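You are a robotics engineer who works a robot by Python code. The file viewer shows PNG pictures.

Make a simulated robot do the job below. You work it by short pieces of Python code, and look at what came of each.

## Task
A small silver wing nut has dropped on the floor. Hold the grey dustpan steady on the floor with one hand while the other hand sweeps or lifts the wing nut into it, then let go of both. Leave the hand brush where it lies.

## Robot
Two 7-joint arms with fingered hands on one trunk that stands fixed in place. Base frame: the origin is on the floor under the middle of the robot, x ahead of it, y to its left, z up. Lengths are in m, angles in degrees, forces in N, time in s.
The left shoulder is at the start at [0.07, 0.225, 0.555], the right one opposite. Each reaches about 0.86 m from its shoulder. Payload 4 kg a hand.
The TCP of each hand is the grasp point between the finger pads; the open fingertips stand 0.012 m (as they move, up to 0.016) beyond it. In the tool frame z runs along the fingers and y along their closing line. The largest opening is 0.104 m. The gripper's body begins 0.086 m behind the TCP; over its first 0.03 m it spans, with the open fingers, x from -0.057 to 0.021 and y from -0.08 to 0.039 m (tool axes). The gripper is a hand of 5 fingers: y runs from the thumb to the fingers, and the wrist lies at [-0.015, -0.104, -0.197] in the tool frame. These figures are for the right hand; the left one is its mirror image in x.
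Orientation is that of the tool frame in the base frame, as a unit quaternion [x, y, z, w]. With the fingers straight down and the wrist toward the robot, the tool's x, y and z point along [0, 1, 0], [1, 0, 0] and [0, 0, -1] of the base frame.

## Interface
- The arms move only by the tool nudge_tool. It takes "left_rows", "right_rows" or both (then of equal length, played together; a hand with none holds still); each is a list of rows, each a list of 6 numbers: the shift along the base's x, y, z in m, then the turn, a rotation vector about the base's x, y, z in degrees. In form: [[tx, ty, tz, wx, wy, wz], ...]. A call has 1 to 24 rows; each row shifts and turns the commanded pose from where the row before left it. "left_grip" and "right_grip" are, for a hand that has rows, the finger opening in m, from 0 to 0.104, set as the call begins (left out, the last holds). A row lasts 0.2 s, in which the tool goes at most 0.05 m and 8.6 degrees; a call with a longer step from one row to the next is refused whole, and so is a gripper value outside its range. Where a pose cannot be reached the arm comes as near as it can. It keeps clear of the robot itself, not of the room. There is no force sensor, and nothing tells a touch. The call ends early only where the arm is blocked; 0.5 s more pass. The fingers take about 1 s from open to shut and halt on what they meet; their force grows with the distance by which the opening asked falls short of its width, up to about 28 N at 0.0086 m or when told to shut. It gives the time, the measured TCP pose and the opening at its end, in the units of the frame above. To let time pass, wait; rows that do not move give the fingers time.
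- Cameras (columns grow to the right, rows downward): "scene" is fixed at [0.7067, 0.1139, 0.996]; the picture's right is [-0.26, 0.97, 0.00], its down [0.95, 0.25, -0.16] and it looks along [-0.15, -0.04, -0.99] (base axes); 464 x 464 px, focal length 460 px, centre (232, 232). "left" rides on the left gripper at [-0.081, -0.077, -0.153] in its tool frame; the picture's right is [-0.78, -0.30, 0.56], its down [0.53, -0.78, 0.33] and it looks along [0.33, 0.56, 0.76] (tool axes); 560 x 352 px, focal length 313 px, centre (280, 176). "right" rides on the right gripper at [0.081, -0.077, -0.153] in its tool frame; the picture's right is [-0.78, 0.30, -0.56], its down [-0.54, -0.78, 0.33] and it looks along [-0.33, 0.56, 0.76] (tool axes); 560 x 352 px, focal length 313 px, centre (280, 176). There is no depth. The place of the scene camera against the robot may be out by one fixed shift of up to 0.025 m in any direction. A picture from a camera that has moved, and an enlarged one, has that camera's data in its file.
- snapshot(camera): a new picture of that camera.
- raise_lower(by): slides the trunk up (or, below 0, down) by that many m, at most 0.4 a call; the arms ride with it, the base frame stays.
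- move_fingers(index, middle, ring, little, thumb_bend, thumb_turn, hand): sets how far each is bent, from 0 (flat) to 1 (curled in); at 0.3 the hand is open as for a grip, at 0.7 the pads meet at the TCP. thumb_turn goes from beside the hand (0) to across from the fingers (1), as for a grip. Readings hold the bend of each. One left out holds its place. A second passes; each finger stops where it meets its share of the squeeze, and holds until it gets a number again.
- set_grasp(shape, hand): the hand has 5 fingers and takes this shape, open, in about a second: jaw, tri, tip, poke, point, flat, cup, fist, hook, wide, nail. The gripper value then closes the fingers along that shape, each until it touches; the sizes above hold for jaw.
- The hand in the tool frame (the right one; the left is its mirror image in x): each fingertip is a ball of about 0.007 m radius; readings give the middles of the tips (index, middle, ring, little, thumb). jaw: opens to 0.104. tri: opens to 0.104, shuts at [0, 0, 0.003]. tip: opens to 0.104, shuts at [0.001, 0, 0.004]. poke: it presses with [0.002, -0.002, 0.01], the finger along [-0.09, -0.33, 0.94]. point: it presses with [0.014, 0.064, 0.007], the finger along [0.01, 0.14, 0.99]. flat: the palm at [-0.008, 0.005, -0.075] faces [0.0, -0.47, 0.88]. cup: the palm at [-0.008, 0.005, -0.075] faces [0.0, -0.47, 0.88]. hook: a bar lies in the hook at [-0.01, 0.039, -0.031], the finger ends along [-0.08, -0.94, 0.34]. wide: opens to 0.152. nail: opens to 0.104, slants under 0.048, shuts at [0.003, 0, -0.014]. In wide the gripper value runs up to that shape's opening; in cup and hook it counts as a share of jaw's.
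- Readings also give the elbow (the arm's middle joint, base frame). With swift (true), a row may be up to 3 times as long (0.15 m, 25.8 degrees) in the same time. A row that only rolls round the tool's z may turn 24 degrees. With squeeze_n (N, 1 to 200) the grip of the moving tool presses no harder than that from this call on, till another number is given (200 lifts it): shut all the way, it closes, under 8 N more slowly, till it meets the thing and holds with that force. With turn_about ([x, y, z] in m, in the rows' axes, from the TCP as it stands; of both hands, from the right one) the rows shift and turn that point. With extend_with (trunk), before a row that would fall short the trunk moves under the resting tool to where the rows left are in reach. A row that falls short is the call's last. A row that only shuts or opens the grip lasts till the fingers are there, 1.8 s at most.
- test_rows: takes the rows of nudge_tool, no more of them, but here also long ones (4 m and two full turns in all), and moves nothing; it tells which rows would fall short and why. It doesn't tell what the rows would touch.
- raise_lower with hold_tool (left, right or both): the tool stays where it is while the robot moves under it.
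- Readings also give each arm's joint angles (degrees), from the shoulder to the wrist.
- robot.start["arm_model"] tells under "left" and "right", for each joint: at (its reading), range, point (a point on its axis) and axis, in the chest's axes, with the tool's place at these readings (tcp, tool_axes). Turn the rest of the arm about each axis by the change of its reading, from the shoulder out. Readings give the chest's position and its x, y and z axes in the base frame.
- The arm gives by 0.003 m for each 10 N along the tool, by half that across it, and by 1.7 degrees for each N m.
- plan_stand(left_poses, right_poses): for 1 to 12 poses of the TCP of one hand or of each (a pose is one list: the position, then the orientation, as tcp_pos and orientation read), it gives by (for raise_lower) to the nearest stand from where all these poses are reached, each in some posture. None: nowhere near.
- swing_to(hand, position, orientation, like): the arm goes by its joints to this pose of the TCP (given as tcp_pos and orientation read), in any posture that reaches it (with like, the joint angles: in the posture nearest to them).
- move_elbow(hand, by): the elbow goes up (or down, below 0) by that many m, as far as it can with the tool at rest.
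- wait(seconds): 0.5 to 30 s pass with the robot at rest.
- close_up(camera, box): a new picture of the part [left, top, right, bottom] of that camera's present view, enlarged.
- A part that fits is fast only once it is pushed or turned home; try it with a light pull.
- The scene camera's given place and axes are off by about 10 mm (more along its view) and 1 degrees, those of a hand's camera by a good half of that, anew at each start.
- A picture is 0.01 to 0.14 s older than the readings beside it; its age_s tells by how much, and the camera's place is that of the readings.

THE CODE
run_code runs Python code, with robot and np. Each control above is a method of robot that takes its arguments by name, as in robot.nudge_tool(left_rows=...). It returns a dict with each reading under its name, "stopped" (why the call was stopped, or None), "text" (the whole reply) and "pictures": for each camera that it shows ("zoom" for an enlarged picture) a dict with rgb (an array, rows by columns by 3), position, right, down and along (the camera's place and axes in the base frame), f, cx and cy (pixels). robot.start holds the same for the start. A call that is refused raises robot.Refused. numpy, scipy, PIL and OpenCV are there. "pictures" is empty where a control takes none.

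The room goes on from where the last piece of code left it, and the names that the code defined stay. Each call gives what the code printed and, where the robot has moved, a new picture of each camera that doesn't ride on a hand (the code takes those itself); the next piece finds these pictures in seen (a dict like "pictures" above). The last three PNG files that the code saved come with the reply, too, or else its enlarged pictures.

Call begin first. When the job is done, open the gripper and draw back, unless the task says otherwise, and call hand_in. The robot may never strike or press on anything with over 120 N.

Request:
begin()

```text
The code runs in /workdir/runs/start0.
time_s: 0.0
left_tcp_pos: [0.5038, 0.3448, 0.3482]
left_orientation: [0.707, 0.707, 0.0, 0.0]
left_opening: 0.1036
left_shape: jaw
left_bend: [0.3, 0.3, 0.3, 0.3, 0.3, 0.97]
left_fingertips: [[-0.0055, 0.0574, 0.0027], [0.0108, 0.0588, 0.0041], [0.0283, 0.0601, -0.0006], [0.0426, 0.0573, -0.0187], [0.0004, -0.0592, 0.0024]]
left_joint angles: [23.4, 49.2, -3.4, 119.8, 46.3, -94.3, 24.3]
left_elbow: [0.1758, 0.4738, 0.3655]
right_tcp_pos: [0.5822, -0.1768, 0.3342]
right_orientation: [0.708, 0.706, 0.0, 0.0]
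right_opening: 0.1037
right_shape: jaw
right_bend: [0.3, 0.3, 0.3, 0.3, 0.3, 0.97]
right_fingertips: [[0.006, 0.0571, 0.0028], [-0.0109, 0.059, 0.004], [-0.0278, 0.059, 0.0], [-0.0435, 0.0569, -0.0198], [-0.0008, -0.0595, 0.0018]]
right_joint angles: [88.8, 46.9, -92.8, 107.8, -125.9, 70.3, -112.0]
right_elbow: [0.3086, -0.4543, 0.5473]
trunk travel left (down, up): [-0.05, 0.89]
chest position: [0.001, 0.0004, 0.5548]
chest axes: [[1.0, -0.0002, -0.0002], [0.0002, 1.0, 0.0], [0.0002, 0.0, 1.0]]
at 0 s; pictures: scene
```

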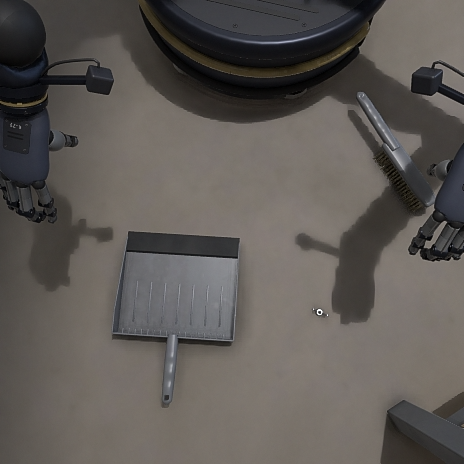

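```python
import numpy as np, json
from PIL import Image
print(robot.start.keys())
print(robot.start['arm_model'])
sc=robot.start['pictures']['scene']
print({k:v for k,v in sc.items() if k!='rgb'})
def save(p,name):
    Image.fromarray(np.asarray(p['rgb']).astype(np.uint8)).save(name)
r=robot.close_up(camera='scene',box=[290,282,350,342]); print(r['text']); save(r['pictures']['zoom'],'a.png')
r=robot.close_up(camera='scene',box=[80,215,280,415]); save(r['pictures']['zoom'],'b.png')
l=robot.snapshot(camera='left'); rr=robot.snapshot(camera='right')
print(l['text'])
Image.fromarray(np.vstack([l['pictures']['left']['rgb'],rr['pictures']['right']['rgb']])).save('c.png')
```

```text
dict_keys(['stopped', 'text', 'time_s', 'left_tcp_pos', 'left_orientation', 'left_opening', 'left_shape', 'left_bend', 'left_fingertips', 'left_joint angles', 'left_elbow', 'right_tcp_pos', 'right_orientation', 'right_opening', 'right_shape', 'right_bend', 'right_fingertips', 'right_joint angles', 'right_elbow', 'trunk travel left (down, up)', 'chest position', 'chest axes', 'pictures', 'arm_model'])
{'left': {'at': [23.44, 49.21, -3.36, 119.84, 46.28, -94.29, 24.29], 'range': [[-66.0, 170.0], [-23.0, 147.0], [-147.0, 147.0], [2.0, 144.0], [-164.0, 164.0], [-115.0, 115.0], [-172.0, 172.0]], 'point': [[0.0699, 0.155, 0.0001], [0.0699, 0.225, 0.0001], [0.0956, 0.2999, -0.0592], [0.1744, 0.4741, -0.1905], [0.2557, 0.4462, -0.1371], [0.3991, 0.3597, -0.0091], [0.4322, 0.3598, -0.053]], 'axis': [[0.0, -1.0, 0.0], [0.9174, 0.0, 0.3979], [-0.2599, -0.7572, 0.5992], [0.247, -0.6521, -0.7168], [-0.6804, 0.41, -0.6074], [-0.328, -0.9116, -0.2479], [-0.6027, -0.0001, 0.798]], 'slides': [False, False, False, False, False, False, False], 'tcp': [0.5037, 0.3448, -0.2062], 'tool_axes': [[-0.0003, 1.0, 0.0], [1.0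, 0.0003, 0.001], [0.001, 0.0, -1.0]]}, 'right': {'at': [88.8, 46.95, -92.81, 107.84, -125.89, 70.34, -111.98], 'range': [[-66.0, 170.0], [-23.0, 147.0], [-147.0, 147.0], [2.0, 144.0], [-164.0, 164.0], [-115.0, 115.0], [-172.0, 172.0]], 'point': [[0.0699, -0.155, 0.0001], [0.0699, -0.225, 0.0001], [0.1375, -0.2974, -0.0013], [0.3097, -0.4525, -0.0059], [0.3752, -0.3757, -0.0122], [0.4774, -0.1916, -0.0242], [0.5105, -0.1917, -0.0681]], 'axis': [[0.0, -1.0, 0.0], [-0.0208, 0.0, -0.9998], [0.6825, -0.7307, -0.0143], [0.0566, 0.0334, 0.9978], [0.4845, 0.8729, -0.0567], [-0.7404, 0.3747, -0.558], [0.6018, -0.0004, -0.7987]], 'slides': [False, False, False, False, False, False, False], 'tcp': [0.5818, -0.1767, -0.2214], 'tool_axes': [[0.0007, 1.0, 0.0], [1.0, -0.0007, -0.0001], [-0.0001, 0.0, -1.0]]}}
{'position': array([0.7067, 0.1139, 0.996 ]), 'right': array([-0.2566,  0.9665,  0.    ]), 'down': array([ 0.9543,  0.2534, -0.1586]), 'along': array([-0.1533, -0.0407, -0.9873]), 'f': 460.3, 'cx': 232.0, 'cy': 232.0, 'age_s': 0.024}
7.73 times; it has an f, cx and cy of its own
taken
at 0 s; pictures: a.png, b.png, c.png
```

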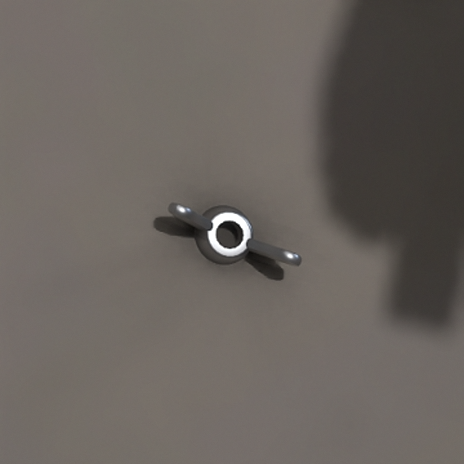

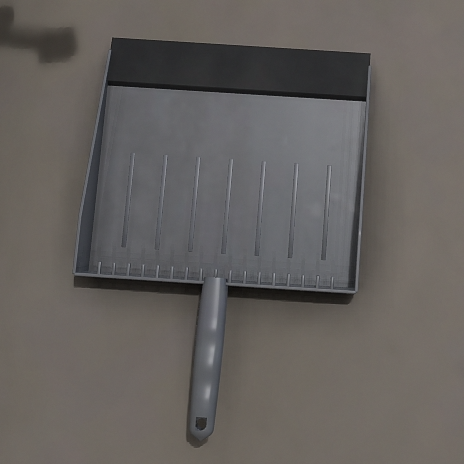

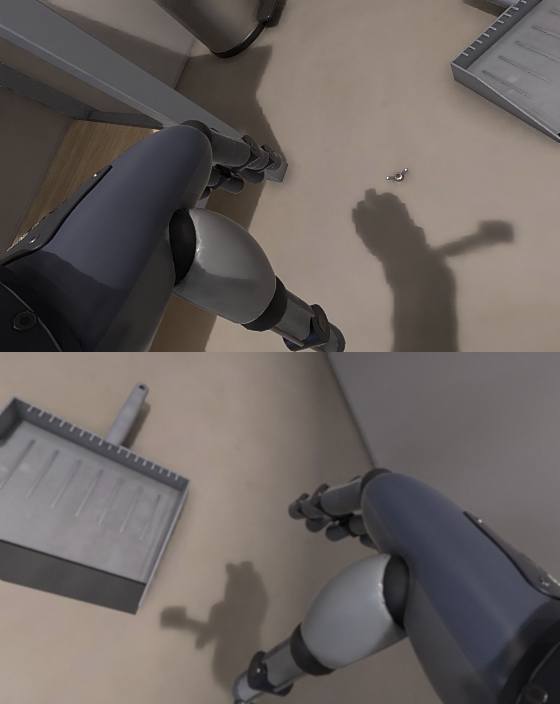

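```python
def ray(p,u,v):
    d=np.array(p['along'])+np.array(p['right'])*(u-p['cx'])/p['f']+np.array(p['down'])*(v-p['cy'])/p['f']
    return np.array(p['position']),d/np.linalg.norm(d)
def onz(p,u,v,z=0):
    o,d=ray(p,u,v); return o+d*(z-o[2])/d[2]
def proj(p,X):
    d=np.array(X)-np.array(p['position']); a=d@p['along']
    return np.array([p['cx']+p['f']*(d@p['right'])/a,p['cy']+p['f']*(d@p['down'])/a])
def tri(obs):
    A=np.zeros((3,3));b=np.zeros(3)
    R=[ray(*o) for o in obs]
    for o,d in R:
        M=np.eye(3)-np.outer(d,d);A+=M;b+=M@o
    X=np.linalg.solve(A,b)
    return X,[round(float(np.linalg.norm(np.cross(X-o,d))),4) for o,d in R]
np.set_printoptions(precision=4,suppress=True)
L0=l['pictures']['left'];R0=rr['pictures']['right']
print('nut',onz(sc,319.6,312.3,0.005),onz(L0,398,177,0.005),tri([(sc,319.6,312.3),(L0,398,177)]))
def zb(u,v): return 80+u*200/464,215+v*200/464
for n,(u,v) in dict(lipR=(112,38),lipL=(370,53),backR=(75,274),backL=(355,292),hbase=(215,280),hend=(198,444),hole=(201,424)).items():
    print(n,onz(sc,*zb(u,v),0),onz(sc,*zb(u,v),0.04))
print('lipR',tri([(sc,*zb(112,38)),(R0,136,613-352)]))
print('backR',tri([(sc,*zb(75,274)),(R0,189,480-352)]))
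print('backL',tri([(sc,*zb(355,292)),(R0,15,398-352),(L0,451,63)]))
print('hole',tri([(sc,*zb(201,424)),(R0,142,387-352)]))
print('brush',onz(sc,360,95,0.02),onz(sc,425,205,0.02))
print('leg',onz(sc,388,410,0.0), onz(L0,283,180,0))
r=robot.close_up(camera='right',box=[0,10,280,290]); R0z=r['pictures']['zoom']; save(R0z,'a.png')
r=robot.close_up(camera='left',box=[368,150,428,204]); L0z=r['pictures']['zoom'];save(L0z,'b.png')
r=robot.close_up(camera='left',box=[420,0,560,150]); save(r['pictures']['zoom'],'c.png')
```

```text
nut [0.6719 0.2969 0.005 ] [0.6534 0.285  0.005 ] (array([ 0.6687,  0.294 , -0.0224]), [0.0082, 0.0082])
lipR [ 0.6091 -0.1473  0.    ] [ 0.613  -0.1368  0.04  ]
lipL [0.5604 0.092  0.    ] [0.5662 0.0929 0.04  ]
backR [ 0.8266 -0.1164  0.    ] [ 0.8218 -0.1071  0.04  ]
backL [0.7765 0.1347 0.    ] [0.7737 0.1338 0.04  ]
hbase [0.7989 0.0086 0.    ] [0.7952 0.0128 0.04  ]
hend [0.94   0.0334 0.    ] [0.9307 0.0366 0.04  ]
hole [0.923  0.0312 0.    ] [0.9143 0.0345 0.04  ]
lipR (array([ 0.6041, -0.1569, -0.0427]), [0.0017, 0.0017])
backR (array([ 0.8247, -0.1125,  0.012 ]), [0.0011, 0.0011])
backL (array([0.7688, 0.129 , 0.0288]), [0.0076, 0.0032, 0.0079])
hole (array([0.9158, 0.0345, 0.0316]), [0.0007, 0.0007])
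brush [0.1786 0.2724 0.02  ] [0.3905 0.4629 0.02  ]
leg [0.829  0.4794 0.    ] [0.7804 0.4796 0.    ]
at 0 s; pictures: a.png, b.png, c.png
```

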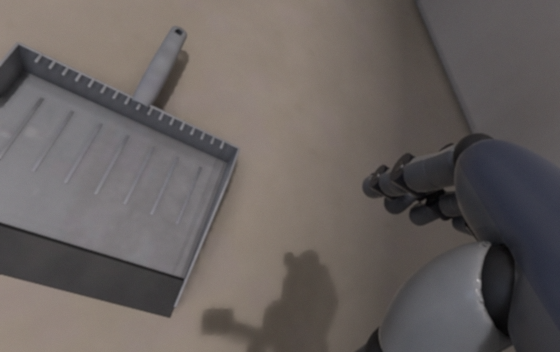

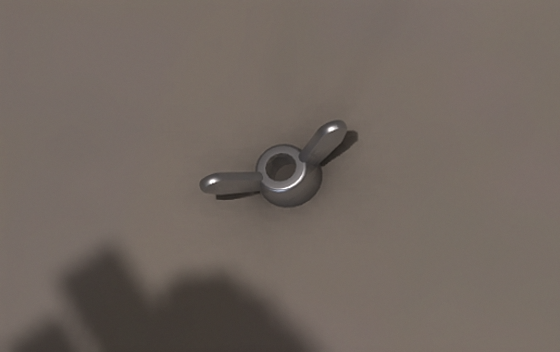

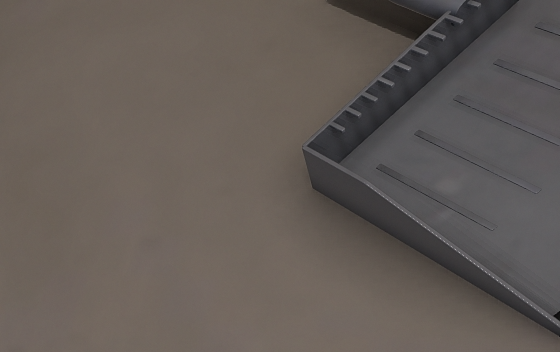

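```python
from scipy.spatial.transform import Rotation as Rot
R_down=Rot.from_matrix(np.array([[0,1,0],[1,0,0],[0,0,-1]]).T)
def ori(yaw=0,pitch=0,roll=0):
    # yaw about z of the down pose, then tilt fingers forward (pitch>0) and toward +y (roll>0)
    return Rot.from_euler('x',roll,degrees=True)*Rot.from_euler('y',-pitch,degrees=True)*Rot.from_euler('z',yaw,degrees=True)*R_down
def pose(p,R): return [float(x) for x in list(p)+list(R.as_quat())]
for name,p,R in [('handle',(0.83,0.02,0.035),ori(15,30)),('nut',(0.66,0.29,0.0),ori(-7,0))]:
    for h in ('left','right'):
        r=robot.plan_stand(**{h+'_poses':[pose(p,R)]}); print(name,h,r['text'])
for x,y in [(0.70,-0.128),(0.73,-0.122),(0.76,-0.117)]:
    for yaw in (101,-79):
        for pitch in (15,30,45):
            r=robot.plan_stand(right_poses=[pose((x,y,0.018),ori(yaw,pitch))]); print(x,yaw,pitch,r['text'][:80])
```

```text
handle left by: None
handle right by: None
nut left by: None
nut right by: None
0.7 101 15 by: None
0.7 101 30 by: None
0.7 101 45 by: None
0.7 -79 15 by: None
0.7 -79 30 by: None
0.7 -79 45 by: None
0.73 101 15 by: None
0.73 101 30 by: None
0.73 101 45 by: None
0.73 -79 15 by: None
0.73 -79 30 by: None
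0.73 -79 45 by: None
0.76 101 15 by: None
0.76 101 30 by: None
0.76 101 45 by: None
0.76 -79 15 by: None
0.76 -79 30 by: None
0.76 -79 45 by: None
at 0 s; pictures: scene
```

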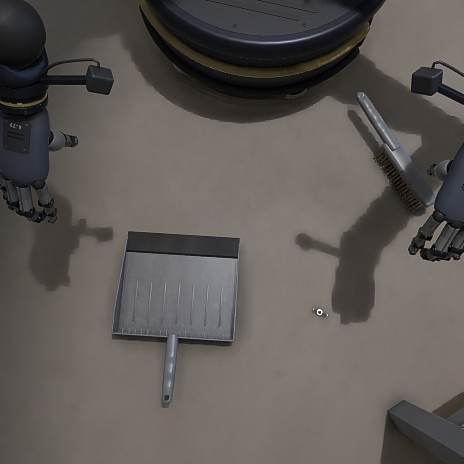

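```python
for z in (0.2,0.1,0.05,0.03,0.02,0.01):
    r=robot.plan_stand(left_poses=[pose((0.66,0.29,z),ori(-7,0))]); print(z,r['text'])
r=robot.test_rows(left_rows=[[0.156,-0.055,-0.2,0,0,-7],[0,0,-0.05,0,0,0],[0,0,-0.05,0,0,0],[0,0,-0.02,0,0,0],[0,0,-0.02,0,0,0]]); print(r['text'])
```

```text
0.2 by: 0.0
0.1 by: 0.0
0.05 by: 0.0
0.03 by: 0.0
0.02 by: 0.0
0.01 by: 0.0
every row is in reach
left fingertips at the last pose, as now bent (base frame): [[0.717, 0.277, 0.006], [0.72, 0.294, 0.005], [0.723, 0.31, 0.009], [0.722, 0.326, 0.028], [0.601, 0.297, 0.007]]
at 0 s; pictures: scene
```

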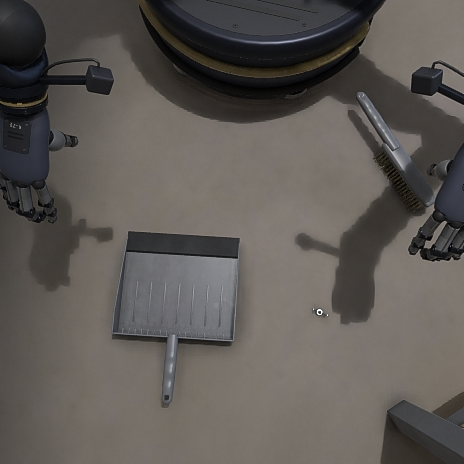

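```python
W=np.array([-0.015,-0.104,-0.197])
S=np.array([0.071,-0.225,0.505])
for x,y in [(0.66,-0.135),(0.70,-0.128),(0.73,-0.122)]:
    for yaw in (101,-79):
        for pitch,roll in ((0,0),(20,0),(35,0),(35,15),(35,-15),(50,0),(35,30)):
            R=ori(yaw,pitch,roll); p=np.array((x,y,0.022))
            d=np.linalg.norm(p+R.apply(W)-S)
            t=robot.plan_stand(right_poses=[pose(p,R)])['text'] if d<0.645 else '-'
            print(x,yaw,pitch,roll,round(d,3),t[:80])
```

```text
0.66 101 0 0 0.686 -
0.66 101 20 0 0.624 by: None
0.66 101 35 0 0.588 by: None
0.66 101 35 15 0.607 by: None
0.66 101 35 -15 0.579 by: 0.0
0.66 101 50 0 0.566 by: 0.0
0.66 101 35 30 0.635 by: None
0.66 -79 0 0 0.652 -
0.66 -79 20 0 0.609 by: None
0.66 -79 35 0 0.594 by: None
0.66 -79 35 15 0.571 by: 0.0
0.66 -79 35 -15 0.623 by: None
0.66 -79 50 0 0.596 by: None
0.66 -79 35 30 0.555 by: 0.0
0.7 101 0 0 0.723 -
0.7 101 20 0 0.659 -
0.7 101 35 0 0.622 by: None
0.7 101 35 15 0.64 by: None
0.7 101 35 -15 0.615 by: None
0.7 101 50 0 0.599 by: None
0.7 101 35 30 0.666 -
0.7 -79 0 0 0.688 -
0.7 -79 20 0 0.644 by: None
0.7 -79 35 0 0.627 by: None
0.7 -79 35 15 0.604 by: None
0.7 -79 35 -15 0.655 -
0.7 -79 50 0 0.627 by: None
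0.7 -79 35 30 0.589 by: None
0.73 101 0 0 0.75 -
0.73 101 20 0 0.687 -
0.73 101 35 0 0.649 -
0.73 101 35 15 0.665 -
0.73 101 35 -15 0.642 by: None
0.73 101 50 0 0.625 by: None
0.73 101 35 30 0.69 -
0.73 -79 0 0 0.716 -
0.73 -79 20 0 0.67 -
0.73 -79 35 0 0.652 -
0.73 -79 35 15 0.63 by: None
0.73 -79 35 -15 0.68 -
0.73 -79 50 0 0.651 -
0.73 -79 35 30 0.615 by: None
at 0 s; pictures: scene
```

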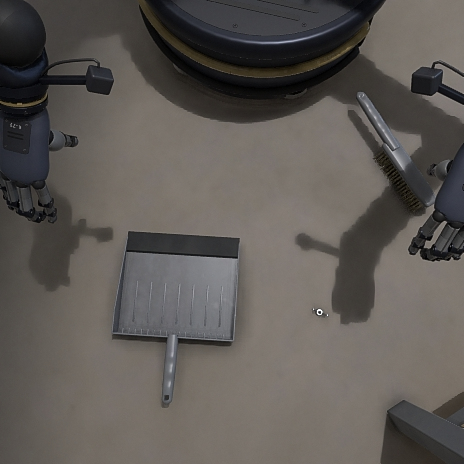

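```python
AM=robot.start['arm_model']
def fk(h,q,chest=(0.001,0.0004,0.5548),full=False):
    m=AM[h]; T=np.eye(4); pts=[]
    for i in range(7):
        a=np.array(m['axis'][i]);a=a/np.linalg.norm(a);p=np.array(m['point'][i])
        pts.append(T[:3,:3]@p+T[:3,3]+chest)
        Rm=Rot.from_rotvec(a*np.radians(q[i]-m['at'][i])).as_matrix()
        Ti=np.eye(4);Ti[:3,:3]=Rm;Ti[:3,3]=p-Rm@p;T=T@Ti
    P=T[:3,:3]@np.array(m['tcp'])+T[:3,3]+chest
    R=Rot.from_matrix(T[:3,:3]@np.array(m['tool_axes']).T)
    return (P,R,pts) if full else (P,R)
for e in (2,10,20,30,40,60):
    q=list(AM['right']['at']);q[3]=e
    P,R,pts=fk('right',q,full=True);print(e,np.linalg.norm(pts[5]-pts[1]))
st=robot.start
def cur(h): return np.array(st[h+'_tcp_pos']),Rot.from_quat(st[h+'_orientation'])
def row_to(p0,R0_,p,R): return list(map(float,np.r_[np.array(p)-p0,np.degrees((R*R0_.inv()).as_rotvec())]))
p0,Rr=cur('right')
for x,y,yaw,pitch,roll in [(0.70,-0.128,-79,35,15),(0.70,-0.128,-79,20,15),(0.73,-0.122,-79,35,30),(0.70,-0.128,101,40,0),(0.70,-0.128,101,40,-15),(0.70,-0.128,-60,20,0),(0.66,-0.09,0,0,0),(0.70,-0.09,0,15,0),(0.79,-0.09,10,25,0)]:
    R=ori(yaw,pitch,roll); p=np.array((x,y,0.022))
    rows=[row_to(p0,Rr,p+[-0.05,0,0.15],R),[0.05,0,-0.15,0,0,0]]
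    print((x,y,yaw,pitch,roll),round(np.linalg.norm(p+R.apply(W)-S),3),robot.test_rows(right_rows=rows)['text'],'\n')
```

```text
2 0.6406377290666508
10 0.641091445137182
20 0.6372718404865081
30 0.6286070168985158
40 0.6151631214203999
60 0.5743844864828119
(0.7, -0.128, -79, 35, 15) 0.604 every row is in reach
right fingertips at the last pose, as now bent (base frame): [[0.715, -0.184, 0.014], [0.702, -0.185, 0.003], [0.686, -0.187, -0.004], [0.663, -0.189, 0.002], [0.691, -0.07, 0.028]] 

(0.7, -0.128, -79, 20, 15) 0.621 right hand would fall short: row 2 (row 2: the arm is stretched; short by 0.007 m and 0.0 degrees; the last pose is in reach with the trunk moved by -0.05 m; with extend_with the robot looks for a place from which the rows are in reach)
right fingertips at the last pose, as now bent (base frame): [[0.717, -0.183, 0.01], [0.702, -0.185, 0.002], [0.685, -0.188, 0.0], [0.664, -0.192, 0.012], [0.69, -0.07, 0.031]] 

(0.73, -0.122, -79, 35, 30) 0.615 every row is in reach
right fingertips at the last pose, as now bent (base frame): [[0.745, -0.174, 0.0], [0.732, -0.172, -0.011], [0.716, -0.172, -0.018], [0.693, -0.176, -0.013], [0.721, -0.068, 0.043]] 

(0.7, -0.128, 101, 40, 0) 0.613 every row is in reach
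right fingertips at the last pose, as now bent (base frame): [[0.689, -0.072, 0.008], [0.702, -0.068, 0.018], [0.712, -0.065, 0.032], [0.711, -0.064, 0.056], [0.71, -0.186, 0.027]] 

(0.7, -0.128, 101, 40, -15) 0.605 right hand would fall short: row 1, 2 (row 1: joint 3, 7 at its end (1 is at the shoulder); short by 0.026 m and 16.0 degrees; another posture of the arm reaches the last pose; with extend_with the robot looks for a place from which the rows are in reach)
right fingertips at the last pose, as now bent (base frame): [[0.689, -0.077, -0.006], [0.702, -0.071, 0.002], [0.712, -0.064, 0.015], [0.711, -0.057, 0.038], [0.71, -0.182, 0.042]] 

(0.7, -0.128, -60, 20, 0) 0.621 right hand would fall short: row 2 (row 2: the arm is stretched; short by 0.009 m and 0.0 degrees; the last pose is in reach with the trunk moved by -0.05 m; with extend_with the robot looks for a place from which the rows are in reach)
right fingertips at the last pose, as now bent (base frame): [[0.733, -0.175, 0.03], [0.72, -0.184, 0.024], [0.705, -0.193, 0.023], [0.685, -0.199, 0.036], [0.673, -0.077, 0.009]] 

(0.66, -0.09, 0, 0, 0) 0.576 every row is in reach
right fingertips at the last pose, as now bent (base frame): [[0.718, -0.084, 0.018], [0.719, -0.101, 0.017], [0.719, -0.118, 0.021], [0.717, -0.133, 0.04], [0.601, -0.09, 0.019]] 

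(0.7, -0.09, 0, 15, 0) 0.587 every row is in reach
right fingertips at the last pose, as now bent (base frame): [[0.756, -0.084, 0.033], [0.758, -0.101, 0.033], [0.757, -0.118, 0.037], [0.75, -0.133, 0.054], [0.643, -0.09, 0.004]] 

(0.79, -0.09, 10, 25, 0) 0.654 right hand would fall short: row 1, 2 (row 1: joint 5 at its end (1 is at the shoulder); short by 0.042 m and 5.0 degrees; no clear posture reaches the last pose from here; with extend_with the robot looks for a place from which the rows are in reach)
right fingertips at the last pose, as now bent (base frame): [[0.842, -0.074, 0.042], [0.846, -0.09, 0.043], [0.847, -0.107, 0.048], [0.839, -0.122, 0.065], [0.738, -0.1, -0.005]]
at 0 s; pictures: scene
```

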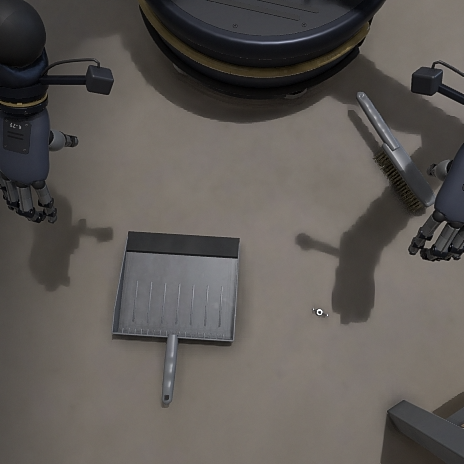

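```python
print('wall',onz(R0,330,5,0),onz(R0,372,112,0))
print('left things',onz(L0,283,180,0),onz(L0,225,57,0),onz(L0,265,25,0))
def upd(r):
    global st
    st=r
    if r.get('stopped'): print('STOPPED',r['stopped'])
    return r
def rows_to(h,p,R=None,step=0.03,astep=6,n=None):
    p0,R0_=cur(h)
    if R is None: R=R0_
    d=np.array(row_to(p0,R0_,p,R))
    if n is None: n=int(max(1,np.ceil(np.linalg.norm(d[:3])/step),np.ceil(np.linalg.norm(d[3:])/astep)))
    return [list(map(float,d/n))]*n
def go(h,p,R=None,step=0.03,astep=6,**kw):
    rows=rows_to(h,p,R,step,astep)
    for i in range(0,len(rows),24):
        r=upd(robot.nudge_tool(**{h+'_rows':rows[i:i+24]},**kw))
        if r['stopped']: print(r['text']);break
    P,Rc=cur(h)
    print(h,P,'rot err',None if R is None else np.degrees((R*Rc.inv()).as_rotvec()),'open',st[h+'_opening'],'chest',st['chest position'],'q',st[h+'_joint angles'])
    return r
def snap(c): return robot.snapshot(camera=c)['pictures'][c]
def zoom(c,box): return robot.close_up(camera=c,box=[int(round(b)) for b in box])['pictures']['zoom']
r=upd(robot.raise_lower(by=-0.05)); print(r['text'])
go('right',(0.66,-0.2,0.17),R_down)
go('left',(0.63,0.31,0.17),R_down)
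R1=snap('right');L1=snap('left')
save(R1,'a.png');save(L1,'b.png')
```

```text
wall [ 1.5234 -0.2626  0.    ] [ 1.2411 -0.5143  0.    ]
left things [0.7804 0.4796 0.    ] [1.2698 0.5131 0.    ] [1.2523 0.3628 0.    ]
time_s: 1.2
left_tcp_pos: [0.5044, 0.3452, 0.3003]
left_orientation: [0.707, 0.707, 0.0, 0.001]
left_opening: 0.1036
left_shape: jaw
left_bend: [0.3, 0.3, 0.3, 0.3, 0.3, 0.97]
left_fingertips: [[-0.0055, 0.0574, 0.0027], [0.0108, 0.0588, 0.0041], [0.0283, 0.0601, -0.0006], [0.0426, 0.0573, -0.0187], [0.0004, -0.0592, 0.0024]]
left_joint angles: [23.5, 49.2, -3.4, 119.8, 46.3, -94.3, 24.3]
left_elbow: [0.1731, 0.4757, 0.3149]
right_tcp_pos: [0.5831, -0.1767, 0.2829]
right_orientation: [0.707, 0.707, 0.0, 0.0]
right_opening: 0.1037
right_shape: jaw
right_bend: [0.3, 0.3, 0.3, 0.3, 0.3, 0.97]
right_fingertips: [[0.006, 0.0571, 0.0028], [-0.0109, 0.059, 0.004], [-0.0278, 0.059, 0.0], [-0.0435, 0.0569, -0.0198], [-0.0008, -0.0595, 0.0018]]
right_joint angles: [88.7, 46.9, -92.7, 107.8, -126.0, 70.4, -112.0]
right_elbow: [0.3098, -0.4514, 0.497]
trunk travel left (down, up): [0.0, 0.94]
chest position: [-0.0003, -0.0006, 0.5058]
chest axes: [[1.0, 0.0, -0.0002], [0.0, 1.0, -0.0001], [0.0002, 0.0001, 1.0]]
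right [ 0.6577 -0.1985  0.1694] rot err [ 0.     -0.1621  0.    ] open 0.1037 chest [-0.0003, -0.0006, 0.5058] q [77.8, 38.9, -95.9, 83.7, -131.1, 53.1, -118.8]
left [0.631  0.3084 0.1706] rot err [ 0.     -0.1621  0.    ] open 0.1038 chest [-0.0003, -0.0006, 0.5058] q [32.8, 33.1, -20.5, 88.4, 30.4, -73.7, 16.8]
at 5 s; pictures: scene, a.png, b.png
```

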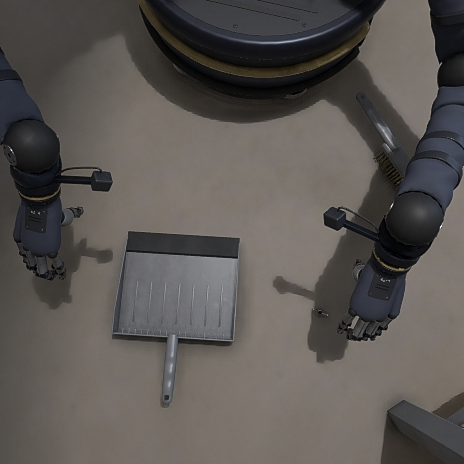

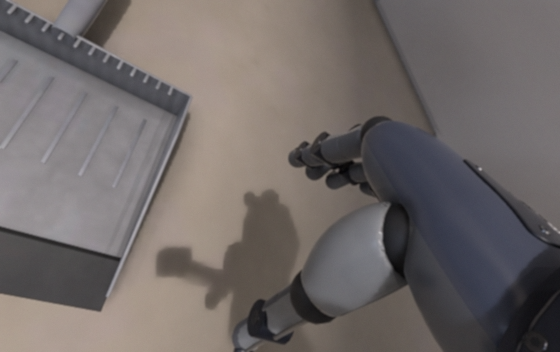

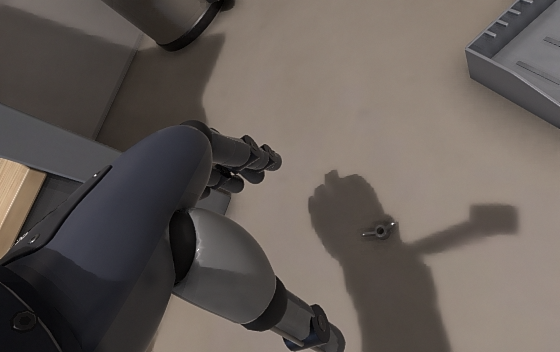

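```python
L1n=zoom('left',[350,205,410,255]); save(L1n,'a.png')
go('left',(0.60,0.27,0.12),ori(-35,0))
L2=snap('left'); save(L2,'b.png')
go('right',(0.63,-0.25,0.14),ori(55,10))
R2=snap('right'); save(R2,'c.png')
```

```text
left [0.5983 0.2704 0.1175] rot err [0.2034 0.1059 0.0755] open 0.1038 chest [-0.0003, -0.0005, 0.5058] q [29.6, 36.2, -24.1, 83.7, 56.1, -64.3, -21.7]
right [ 0.6404 -0.235   0.1494] rot err [-1.4578 -3.0675 17.8871] open 0.1037 chest [0.0001, 0.0001, 0.5018] q [97.4, 41.6, -133.4, 82.7, -89.5, 11.2, -173.0]
at 8 s; pictures: scene, a.png, b.png, c.png
```

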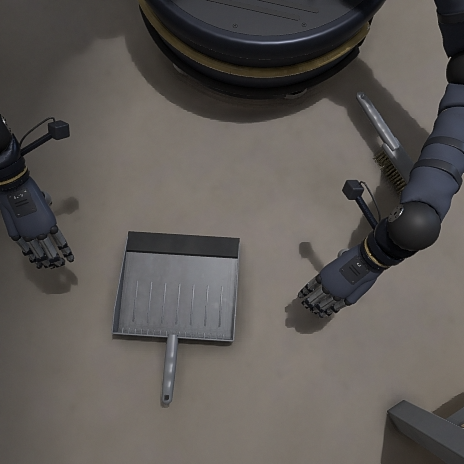

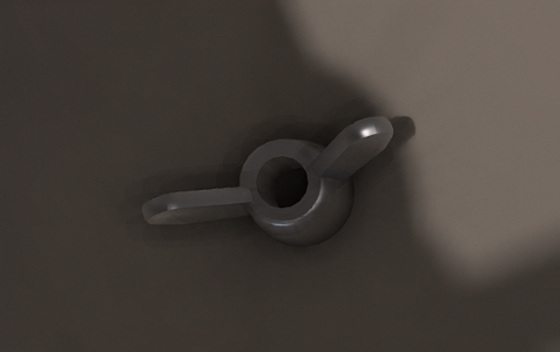

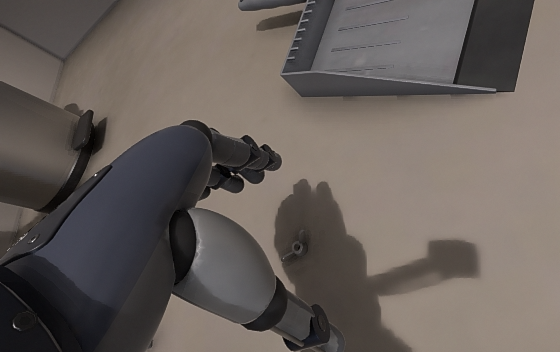

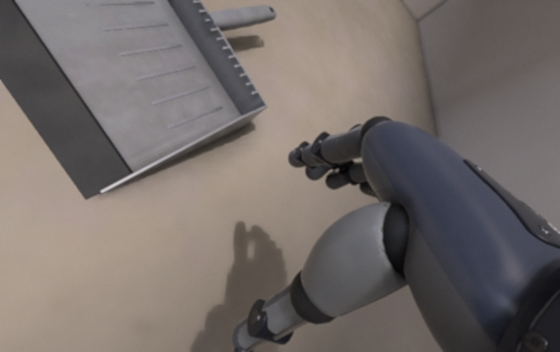

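```python
L2w=zoom('left',[270,20,530,140]); save(L2w,'a.png')
L2n=zoom('left',[268,222,328,272]); save(L2n,'b.png')
R2w=zoom('right',[70,70,290,210]); save(R2w,'c.png')
for p in (L2w,L2n,R2w): print({k:v for k,v in p.items() if k!='rgb'})
```

```text
{'position': array([0.4885, 0.2481, 0.2689]), 'right': array([-0.6869, -0.4702, -0.5542]), 'down': array([-0.3291,  0.8811, -0.3398]), 'along': array([ 0.648, -0.051, -0.76 ]), 'f': 674.6, 'cx': 21.5, 'cy': 379.1, 'age_s': 0.013}
{'position': array([0.4885, 0.2481, 0.2689]), 'right': array([-0.6869, -0.4702, -0.5542]), 'down': array([-0.3291,  0.8811, -0.3398]), 'along': array([ 0.648, -0.051, -0.76 ]), 'f': 2204.9, 'cx': 153.3, 'cy': -323.8, 'age_s': 0.013}
{'position': array([ 0.512 , -0.2126,  0.288 ]), 'right': array([ 0.6312, -0.4297,  0.6458]), 'down': array([-0.2584, -0.9015, -0.3472]), 'along': array([ 0.7313,  0.0522, -0.68  ]), 'f': 787.5, 'cx': 531.4, 'cy': 266.5, 'age_s': 0.017}
at 8 s; pictures: a.png, b.png, c.png
```

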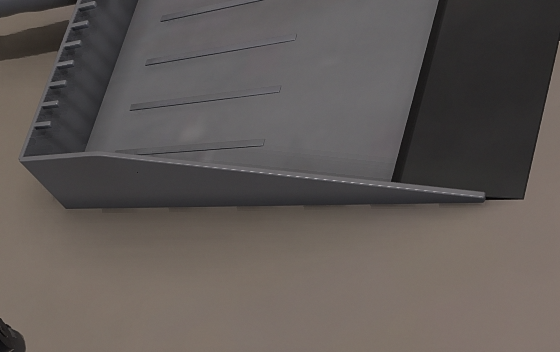

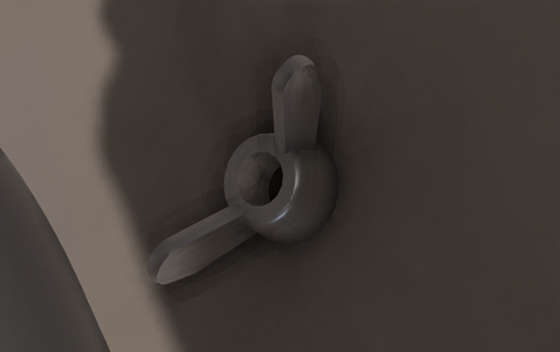

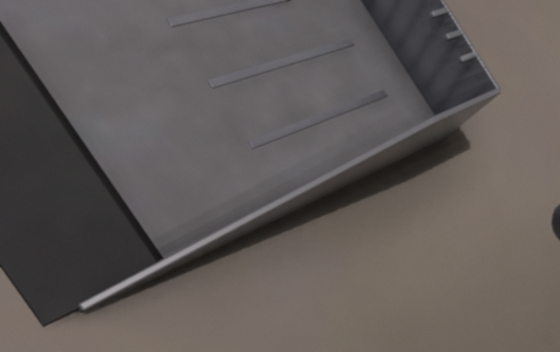

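```python
a=onz(L2w,66,208,0); b=onz(L2w,485,202,0); print('left wall base',a,b,'lip',onz(L2w,524,199,0))
n=np.cross(b-a,[0,0,1]);n/=np.linalg.norm(n)
def onplane(p,u,v,P,n):
    o,d=ray(p,u,v); return o+d*((P-o)@n)/(d@n)
for uv in [(20,160),(97,155),(280,175),(485,196)]: print(onplane(L2w,*uv,a,n))
print('backL top',tri([(L2w,20,160),(L1,466,50),(L0,451,63)]))
print('nut hole top',tri([(L2n,260,179),(L1n,282,180),(L0z,281,166)]))
print('wing A',tri([(L2n,297,62),(L1n,372,126),(L0z,335,126)]))
print('wing B',tri([(L2n,156,266),(L1n,152,209),(L0z,208,181)]))
print('backR top',tri([(R2w,499,92),(R1,191,96),(R0z,238,149)]))
print('lipR',tri([(R2w,44,325),(R1,100,311),(R0z,171,317)]))
print('wallR front',tri([(R2w,81,307),(R1,108,297),(R0z,176,307)]))
print(onz(R2w,44,325,0),onz(R1,100,311,0),onz(R0z,171,317,0))
print(onz(R2w,499,92,0.045),onz(R1,191,96,0.045),onz(R0z,238,149,0.045))
```

```text
left wall base [0.7482 0.1325 0.    ] [0.5556 0.0933 0.    ] lip [0.5442 0.0899 0.    ]
[0.7486 0.1325 0.046 ]
[0.7029 0.1232 0.0455]
[0.6253 0.1075 0.0232]
[0.5555 0.0933 0.0042]
backL top (array([0.7615, 0.1248, 0.0342]), [0.0018, 0.0007, 0.0014])
nut hole top (array([ 0.6585,  0.2856, -0.002 ]), [0.0025, 0.0007, 0.0018])
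wing A (array([0.6569, 0.2689, 0.0057]), [0.0015, 0.0002, 0.0014])
wing B (array([0.6597, 0.3019, 0.0097]), [0.0025, 0.0008, 0.0019])
backR top (array([ 0.7976, -0.1115,  0.0523]), [0.0002, 0.0011, 0.0011])
lipR (array([ 0.5931, -0.1497,  0.0094]), [0.0004, 0.001, 0.0011])
wallR front (array([ 0.6038, -0.1486,  0.0141]), [0.0006, 0.0013, 0.0012])
[ 0.5957 -0.1472  0.    ] [ 0.5944 -0.1505  0.    ] [ 0.5939 -0.1514  0.    ]
[ 0.8063 -0.1085  0.045 ] [ 0.8049 -0.1117  0.045 ] [ 0.8014 -0.1112  0.045 ]
at 8 s; pictures: none, as the robot has not moved
```

```python
from scipy.optimize import least_squares
def ik(h,p,R,q0,chest=(0,0,0.5058)):
    rg=np.array(AM[h]['range']); mid=rg.mean(1); half=(rg[:,1]-rg[:,0])/2
    def f(q):
        P,Rq=fk(h,q,chest)
        return np.r_[(P-p)*1000,(Rq*R.inv()).as_rotvec()*300,0.5*((q-mid)/half)**3]
    s=least_squares(f,np.clip(q0,rg[:,0]+1,rg[:,1]-1),bounds=(rg[:,0],rg[:,1]))
    return s.x,np.linalg.norm(s.fun[:6])
rng=np.random.default_rng(0)
for yaw,pitch,roll in [(101,40,0),(101,45,0),(-79,35,15)]:
    sols=[]
    for k in range(8):
        rg=np.array(AM['right']['range']);q0=rng.uniform(rg[:,0],rg[:,1]);q0[:2]=[50,20];q0[3]=40
        q,e=ik('right',np.array([0.71,-0.128,0.018]),ori(yaw,pitch,roll),q0)
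        if e<1 and not any(np.abs(q-s).max()<10 for s in sols):
            sols.append(q); print(yaw,pitch,roll,np.round(q),round(e,2),fk('right',q,(0,0,0.5058),True)[2][3])
r=upd(robot.set_grasp(shape='tri',hand='right')); print(r['right_fingertips'],r['right_bend'])
Rt=snap('right')
r=upd(robot.set_grasp(shape='tip',hand='right')); print(r['right_fingertips'],r['right_bend'])
Rt2=snap('right')
r=upd(robot.set_grasp(shape='nail',hand='left')); print(r['left_fingertips'],r['left_bend'])
r=upd(robot.nudge_tool(left_rows=[[0]*6]*3,left_grip=0.028)); print(r['left_fingertips'],r['left_bend'],r['left_opening'])
L3=snap('left')
Image.fromarray(np.vstack([Rt['rgb'],Rt2['rgb']])).save('a.png'); save(L3,'b.png')
```

```text
101 40 0 [ 54.  15. -69.  33. -70.  36.  51.] 0.0 [ 0.3361 -0.294   0.3224]
101 40 0 [  48.   12.  -44.   33.   85.  -43. -127.] 0.0 [ 0.3231 -0.2779  0.3   ]
101 40 0 [  72.   11. -138.   33. -159.  -28. -161.] 0.0 [ 0.375  -0.2757  0.3891]
101 45 0 [  45.   14.  -44.   39.   86.  -39. -129.] 0.0 [ 0.3092 -0.2892  0.287 ]
101 45 0 [ 52.  18. -69.  39. -70.  31.  49.] 0.0 [ 0.3253 -0.3082  0.3131]
101 45 0 [ 69. -15. 125.  39. 134.  54.  -2.] 0.0 [ 0.3672 -0.1541  0.3798]
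-79 35 15 [ 41.  -3. -38.  40. -22. -62. 139.] 0.0 [ 0.299  -0.1951  0.2694]
-79 35 15 [ 37. -12. -11.  40. 136.  57. -51.] 0.0 [ 0.2809 -0.1536  0.2616]
[[0.0083, 0.058, 0.0028], [-0.0098, 0.0591, 0.0034], [-0.025, -0.0067, -0.0525], [-0.0355, -0.0093, -0.0563], [-0.0008, -0.0595, 0.0018]] [0.31, 0.3, 0.94, 0.92, 0.3, 0.97]
[[0.001, 0.0569, 0.0028], [-0.0089, -0.0032, -0.0461], [-0.0252, -0.0077, -0.0552], [-0.0358, -0.0079, -0.0599], [-0.0008, -0.0595, 0.0018]] [0.31, 0.92, 0.95, 0.96, 0.3, 0.97]
[[-0.0004, 0.0581, 0.0024], [0.0098, -0.0027, -0.0455], [0.025, -0.0077, -0.0534], [0.0361, -0.0088, -0.0563], [0.0004, -0.0592, 0.0024]] [0.31, 0.92, 0.94, 0.92, 0.33, 0.97]
[[-0.0027, 0.0204, -0.0142], [0.0093, -0.0038, -0.0471], [0.025, -0.0071, -0.0551], [0.0354, -0.0082, -0.0604], [-0.0015, -0.0223, -0.0149]] [0.71, 0.93, 0.95, 0.96, 0.5, 1.0] 0.0283
at 13 s; pictures: scene, a.png, b.png
```

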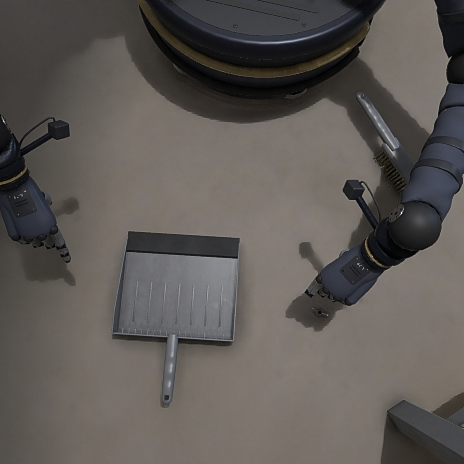

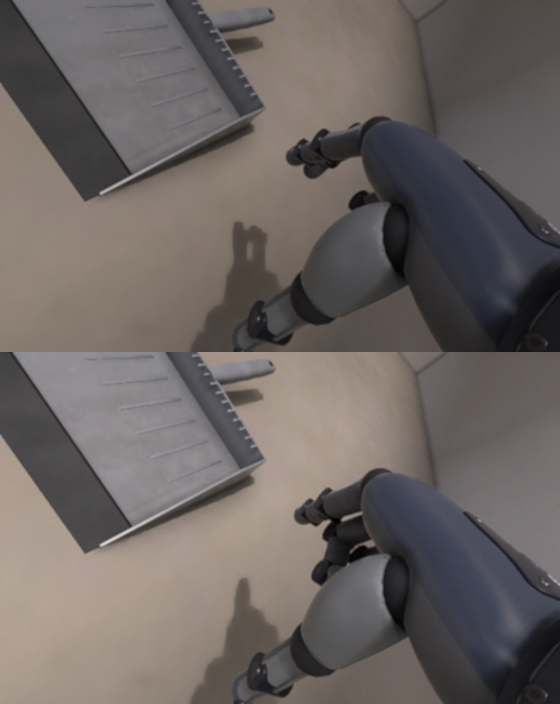

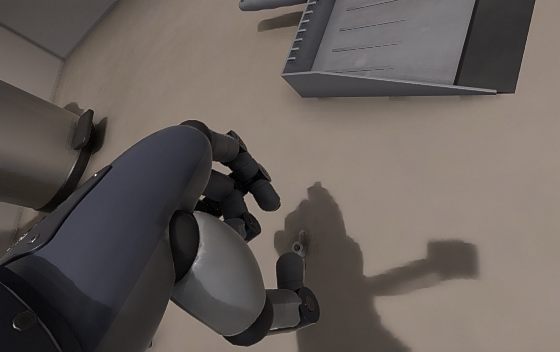

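```python
r=upd(robot.set_grasp(shape='tri',hand='right'))
go('right',(0.60,-0.27,0.30),ori(25,10))
Rg=ori(101,40)
pp=np.array([0.62,-0.2,0.28])
q,e=ik('right',pp,Rg,np.array([54,25,-69,70,-70,36,51.]));print(q,e)
try:
    r=upd(robot.swing_to(hand='right',position=list(map(float,pp)),orientation=list(map(float,Rg.as_quat())),like=list(map(float,q))));print(r['text'])
except robot.Refused as ex: print('refused',ex)
```

```text
right [ 0.5998 -0.2714  0.3012] rot err [ 0.3566 -0.0322  0.1147] open 0.103 chest [-0.0002, 0.0001, 0.5023] q [114.9, 60.1, -126.3, 105.0, -108.8, 31.6, -148.8]
[ 69.3764  54.0118 -70.6749  95.7836 -87.2637  48.7012  99.9771] 0.00021520133016924802
time_s: 21.3
left_tcp_pos: [0.5988, 0.2714, 0.1177]
left_orientation: [0.887, 0.462, 0.0, 0.004]
left_opening: 0.0285
left_shape: nail
left_bend: [0.71, 0.93, 0.95, 0.96, 0.5, 1.0]
left_fingertips: [[-0.0027, 0.0204, -0.0142], [0.0093, -0.0038, -0.0471], [0.025, -0.0071, -0.0551], [0.0371, -0.0082, -0.0609], [-0.0015, -0.0223, -0.0149]]
left_joint angles: [29.6, 36.2, -24.2, 83.6, 56.1, -64.2, -21.5]
left_elbow: [0.2197, 0.4127, 0.2793]
right_tcp_pos: [0.62, -0.1993, 0.2799]
right_orientation: [-0.089, 0.936, -0.032, 0.339]
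right_opening: 0.103
right_shape: tri
right_bend: [0.31, 0.3, 0.95, 0.96, 0.33, 0.97]
right_fingertips: [[0.0097, 0.0559, 0.004], [-0.0082, 0.0582, 0.0042], [-0.0251, -0.0072, -0.056], [-0.0374, -0.0092, -0.061], [0.0, -0.0598, 0.0024]]
right_joint angles: [68.7, 54.0, -69.9, 95.9, -87.6, 48.9, 100.2]
right_elbow: [0.2674, -0.4848, 0.4346]
trunk travel left (down, up): [0.0, 0.94]
chest position: [-0.0002, 0.001, 0.5071]
chest axes: [[1.0, 0.0, -0.0002], [0.0, 1.0, 0.0], [0.0002, 0.0, 1.0]]
at 21 s; pictures: scene
```

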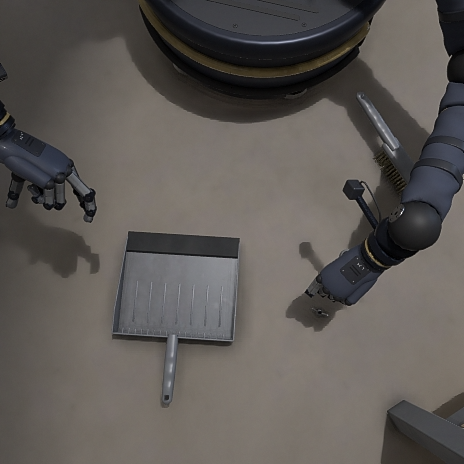

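```python
G=np.array([0.712,-0.128,0.022])
go('right',(0.69,-0.133,0.11),Rg,right_grip=0.05)
R3=snap('right'); 
print(st['right_fingertips'])
go('right',(0.705,-0.130,0.07),Rg)
R4=snap('right')
import cv2
def mark(p,pts,name=None):
    im=np.ascontiguousarray(p['rgb']).copy()
    for X in pts:
        u,v=proj(p,X); cv2.drawMarker(im,(int(round(u)),int(round(v))),(255,0,0),cv2.MARKER_CROSS,9,1)
    if name: Image.fromarray(im).save(name)
    return im
def tips(h):
    P,R=cur(h); return [P+R.apply(t) for t in st[h+'_fingertips']]
wallpts=[(0.595,-0.149,0),(0.803,-0.111,0.045),(0.757,-0.120,0.045),(0.712,-0.128,0.032)]
mark(R3,wallpts,'a.png');mark(R4,wallpts+tips('right'),'b.png')
save(zoom('scene',[40,200,200,360]),'c.png')
print(robot.test_rows(right_rows=rows_to('right',G,Rg))['text'])
```

```text
right [ 0.6902 -0.1356  0.1103] rot err [-0.1687  0.0734  0.1851] open 0.0494 chest [-0.0002, 0.001, 0.5071] q [57.7, 30.3, -71.7, 63.4, -87.2, 37.5, 81.0]
[[0.0085, 0.0321, 0.0041], [-0.0094, 0.0321, 0.0037], [-0.0251, -0.007, -0.056], [-0.0376, -0.0076, -0.0623], [0.0003, -0.0331, 0.003]]
right [ 0.7044 -0.1295  0.0713] rot err [ 0.4258  0.0781 -0.448 ] open 0.0495 chest [-0.0002, 0.001, 0.5071] q [55.5, 23.5, -69.3, 50.9, -82.9, 37.4, 69.4]
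every row is in reach
right fingertips at the last pose, as now bent (base frame): [[0.704, -0.097, 0.008], [0.717, -0.093, 0.019], [0.697, -0.128, 0.079], [0.701, -0.127, 0.092], [0.719, -0.159, 0.022]]
at 24 s; pictures: scene, a.png, b.png, c.png
```

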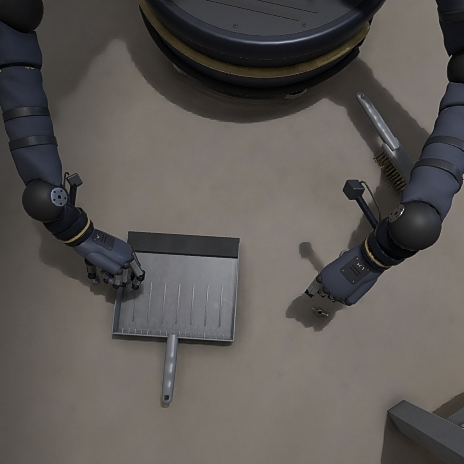

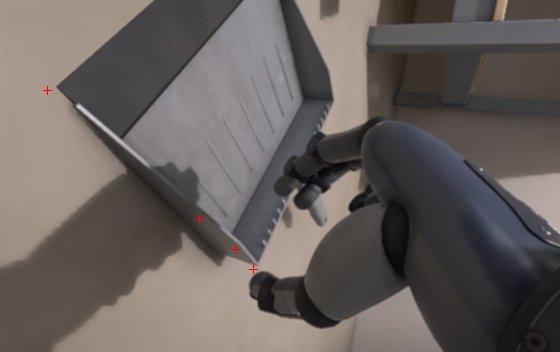

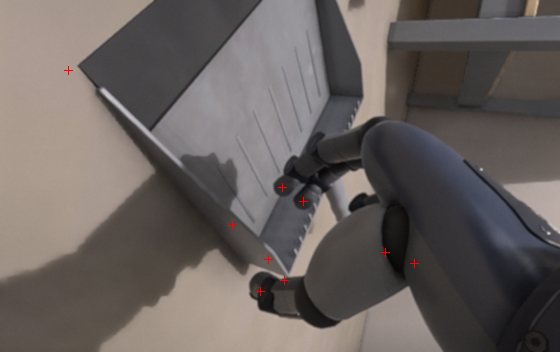

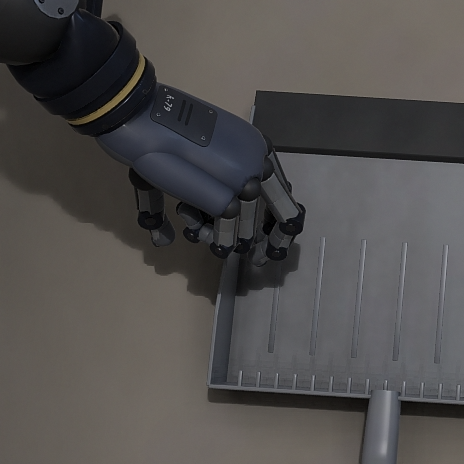

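```python
def camR(p): return np.array([p['right'],p['down'],p['along']]).T
def corr(p,c):
    Rm=camR(p); R2_=Rm@Rot.from_rotvec(c[3:]).as_matrix()
    d=dict(p); d['position']=np.array(p['position'])+Rm@c[:3]; d['right'],d['down'],d['along']=R2_.T
    return d
def bundle(obs,init,fixed=[],zpri={},sig=1.0):
    names=list(init)
    def f(x):
        c=x[:6];res=list(c[:3]/0.005)+list(c[3:]/np.radians(0.6))
        P={n:x[6+3*i:9+3*i] for i,n in enumerate(names)}
        for n,p,u,v in obs: res+=list((proj(corr(p,c),P[n])-[u,v])/(p['f']/313)/sig)
        for X,p,u,v in fixed: res+=list((proj(corr(p,c),X)-[u,v])/(p['f']/313)/2)
        for n,(z,s) in zpri.items(): res.append((P[n][2]-z)/s)
        return np.array(res)
    s=least_squares(f,np.r_[np.zeros(6),np.concatenate([init[n] for n in names])])
    print('cam',s.x[:3],np.degrees(s.x[3:6]),'rms',np.sqrt(np.mean(s.fun**2)))
    P={n:s.x[6+3*i:9+3*i] for i,n in enumerate(names)}
    for n in P: print(n,P[n])
    return s.x[:6],P
obsR=[('lip',R2w,44,325),('lip',R1,100,311),('lip',R0z,171,317),('lip',R3,57,87),('lip',R4,78,66),
('back',R2w,499,92),('back',R1,191,96),('back',R0z,238,149),('back',R3,258,264),('back',R4,287,275),
('wf',R2w,81,307),('wf',R1,108,297),('wf',R0z,176,307),('wf',R3,78,105),('wf',R4,101,89),
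('bl',R0z,19,44),('bl',R3,333,100),('bl',R4,364,95)]
T=tips('right')
cR,PR=bundle(obsR,dict(lip=[0.595,-0.149,0],back=[0.803,-0.111,0.045],wf=[0.6,-0.148,0.005],bl=[0.76,0.13,0.045]),fixed=[(T[0],R4,284,186),(T[1],R4,303,200)],zpri={'lip':(0.0005,0.001)})
```

```text
cam [ 0.0006 -0.0003 -0.0056] [-0.1034 -0.3455  0.4796] rms 0.6700585233517267
lip [ 0.5915 -0.1461  0.0006]
back [ 0.8031 -0.1079  0.0456]
wf [ 0.6027 -0.1451  0.006 ]
bl [0.7577 0.13   0.0467]
at 24 s; pictures: none, as the robot has not moved
```

```python
Rg=Rot.from_euler('z',6,degrees=True)*ori(96,42)
G=np.array([0.708,-0.1250,0.0235])
print(np.linalg.norm(G+Rg.apply(W)-S), Rg.apply([0,1,0]))
go('right',G+[0,0,0.04],Rg,right_grip=0.036)
print(robot.test_rows(right_rows=rows_to('right',G,Rg))['text'])
go('right',G,Rg,step=0.01)
print(np.array(tips('right')))
R5=snap('right'); mark(corr(R5,cR),tips('right'),'a.png')
save(zoom('scene',[80,230,180,330]),'b.png')
```

```text
0.6229566522257057 [-0.1812  0.981  -0.0699]
right [ 0.7081 -0.1246  0.063 ] rot err [-0.425   0.4132  0.0291] open 0.0403 chest [-0.0002, 0.001, 0.5071] q [52.6, 21.4, -63.4, 46.0, -76.0, 38.4, 56.6]
every row is in reach
right fingertips at the last pose, as now bent (base frame): [[0.7, -0.099, 0.012], [0.713, -0.095, 0.023], [0.692, -0.13, 0.08], [0.696, -0.129, 0.094], [0.715, -0.149, 0.022]]
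right [ 0.71   -0.1225  0.0234] rot err [ 0.204  -0.1451  0.1504] open 0.0339 chest [-0.0002, 0.001, 0.5071] q [51.5, 14.9, -60.2, 33.1, -72.4, 39.7, 45.3]
[[ 0.7024 -0.1007  0.0136]
 [ 0.714  -0.0962  0.0246]
 [ 0.6923 -0.1285  0.0823]
 [ 0.6962 -0.1275  0.0944]
 [ 0.7167 -0.1478  0.0231]]
at 26 s; pictures: scene, a.png, b.png
```

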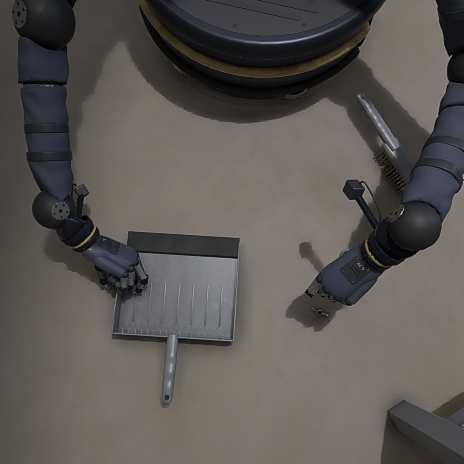

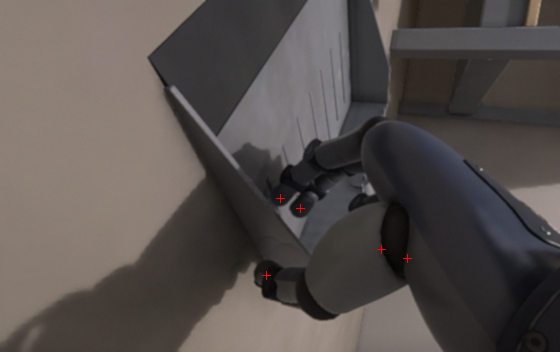

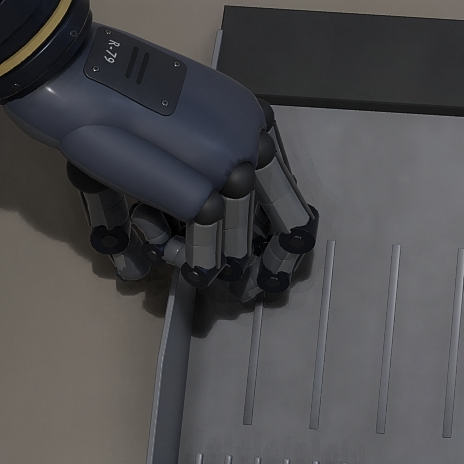

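```python
r=upd(robot.nudge_tool(right_rows=[[0,-0.002,-0.001,0,0,0],[0]*6]));print(cur('right')[0])
r=upd(robot.nudge_tool(right_rows=[[0]*6],right_grip=0.014,squeeze_n=10));print(st['right_opening'])
r=upd(robot.nudge_tool(right_rows=[[0]*6]*2,right_grip=0.0,squeeze_n=10));print(r['text'])
print(np.array(tips('right')))
R6=snap('right'); mark(corr(R6,cR),tips('right')+[PR[k] for k in PR],'a.png')
save(zoom('scene',[80,215,280,415]),'b.png')
```

```text
[ 0.7098 -0.1253  0.023 ]
0.0124
time_s: 29.1
left_tcp_pos: [0.5988, 0.2715, 0.1177]
left_orientation: [0.887, 0.462, -0.001, 0.003]
left_opening: 0.0285
left_shape: nail
left_bend: [0.71, 0.93, 0.95, 0.96, 0.5, 1.0]
left_fingertips: [[-0.0027, 0.0204, -0.0142], [0.0093, -0.0038, -0.0471], [0.025, -0.0071, -0.0551], [0.0371, -0.0082, -0.0609], [-0.0015, -0.0223, -0.0149]]
left_joint angles: [29.6, 36.2, -24.2, 83.6, 56.1, -64.2, -21.5]
left_elbow: [0.2199, 0.4142, 0.2809]
right_tcp_pos: [0.7085, -0.1256, 0.0216]
right_orientation: [-0.097, 0.929, -0.004, 0.356]
right_opening: 0.0099
right_shape: tri
right_bend: [0.7, 0.7, 1.0, 1.0, 0.67, 1.0]
right_fingertips: [[0.0077, 0.0085, 0.0031], [-0.0092, 0.0092, 0.0017], [-0.0252, -0.0039, -0.0654], [-0.0371, -0.0049, -0.0708], [0.0009, -0.0049, 0.0006]]
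right_joint angles: [51.5, 14.9, -59.9, 32.6, -72.2, 39.9, 44.6]
right_elbow: [0.3295, -0.2929, 0.3118]
right joints allow a turn about the tool's z of: [70.0, -30.0]
trunk travel left (down, up): [0.0, 0.94]
chest position: [-0.0002, 0.001, 0.5071]
chest axes: [[1.0, 0.0001, -0.0003], [-0.0001, 1.0, 0.0], [0.0003, 0.0, 1.0]]
[[ 0.7034 -0.1185  0.0135]
 [ 0.7147 -0.1148  0.0257]
 [ 0.6842 -0.1288  0.0874]
 [ 0.6894 -0.128   0.0993]
 [ 0.7091 -0.1305  0.0209]]
at 29 s; pictures: scene, a.png, b.png
```

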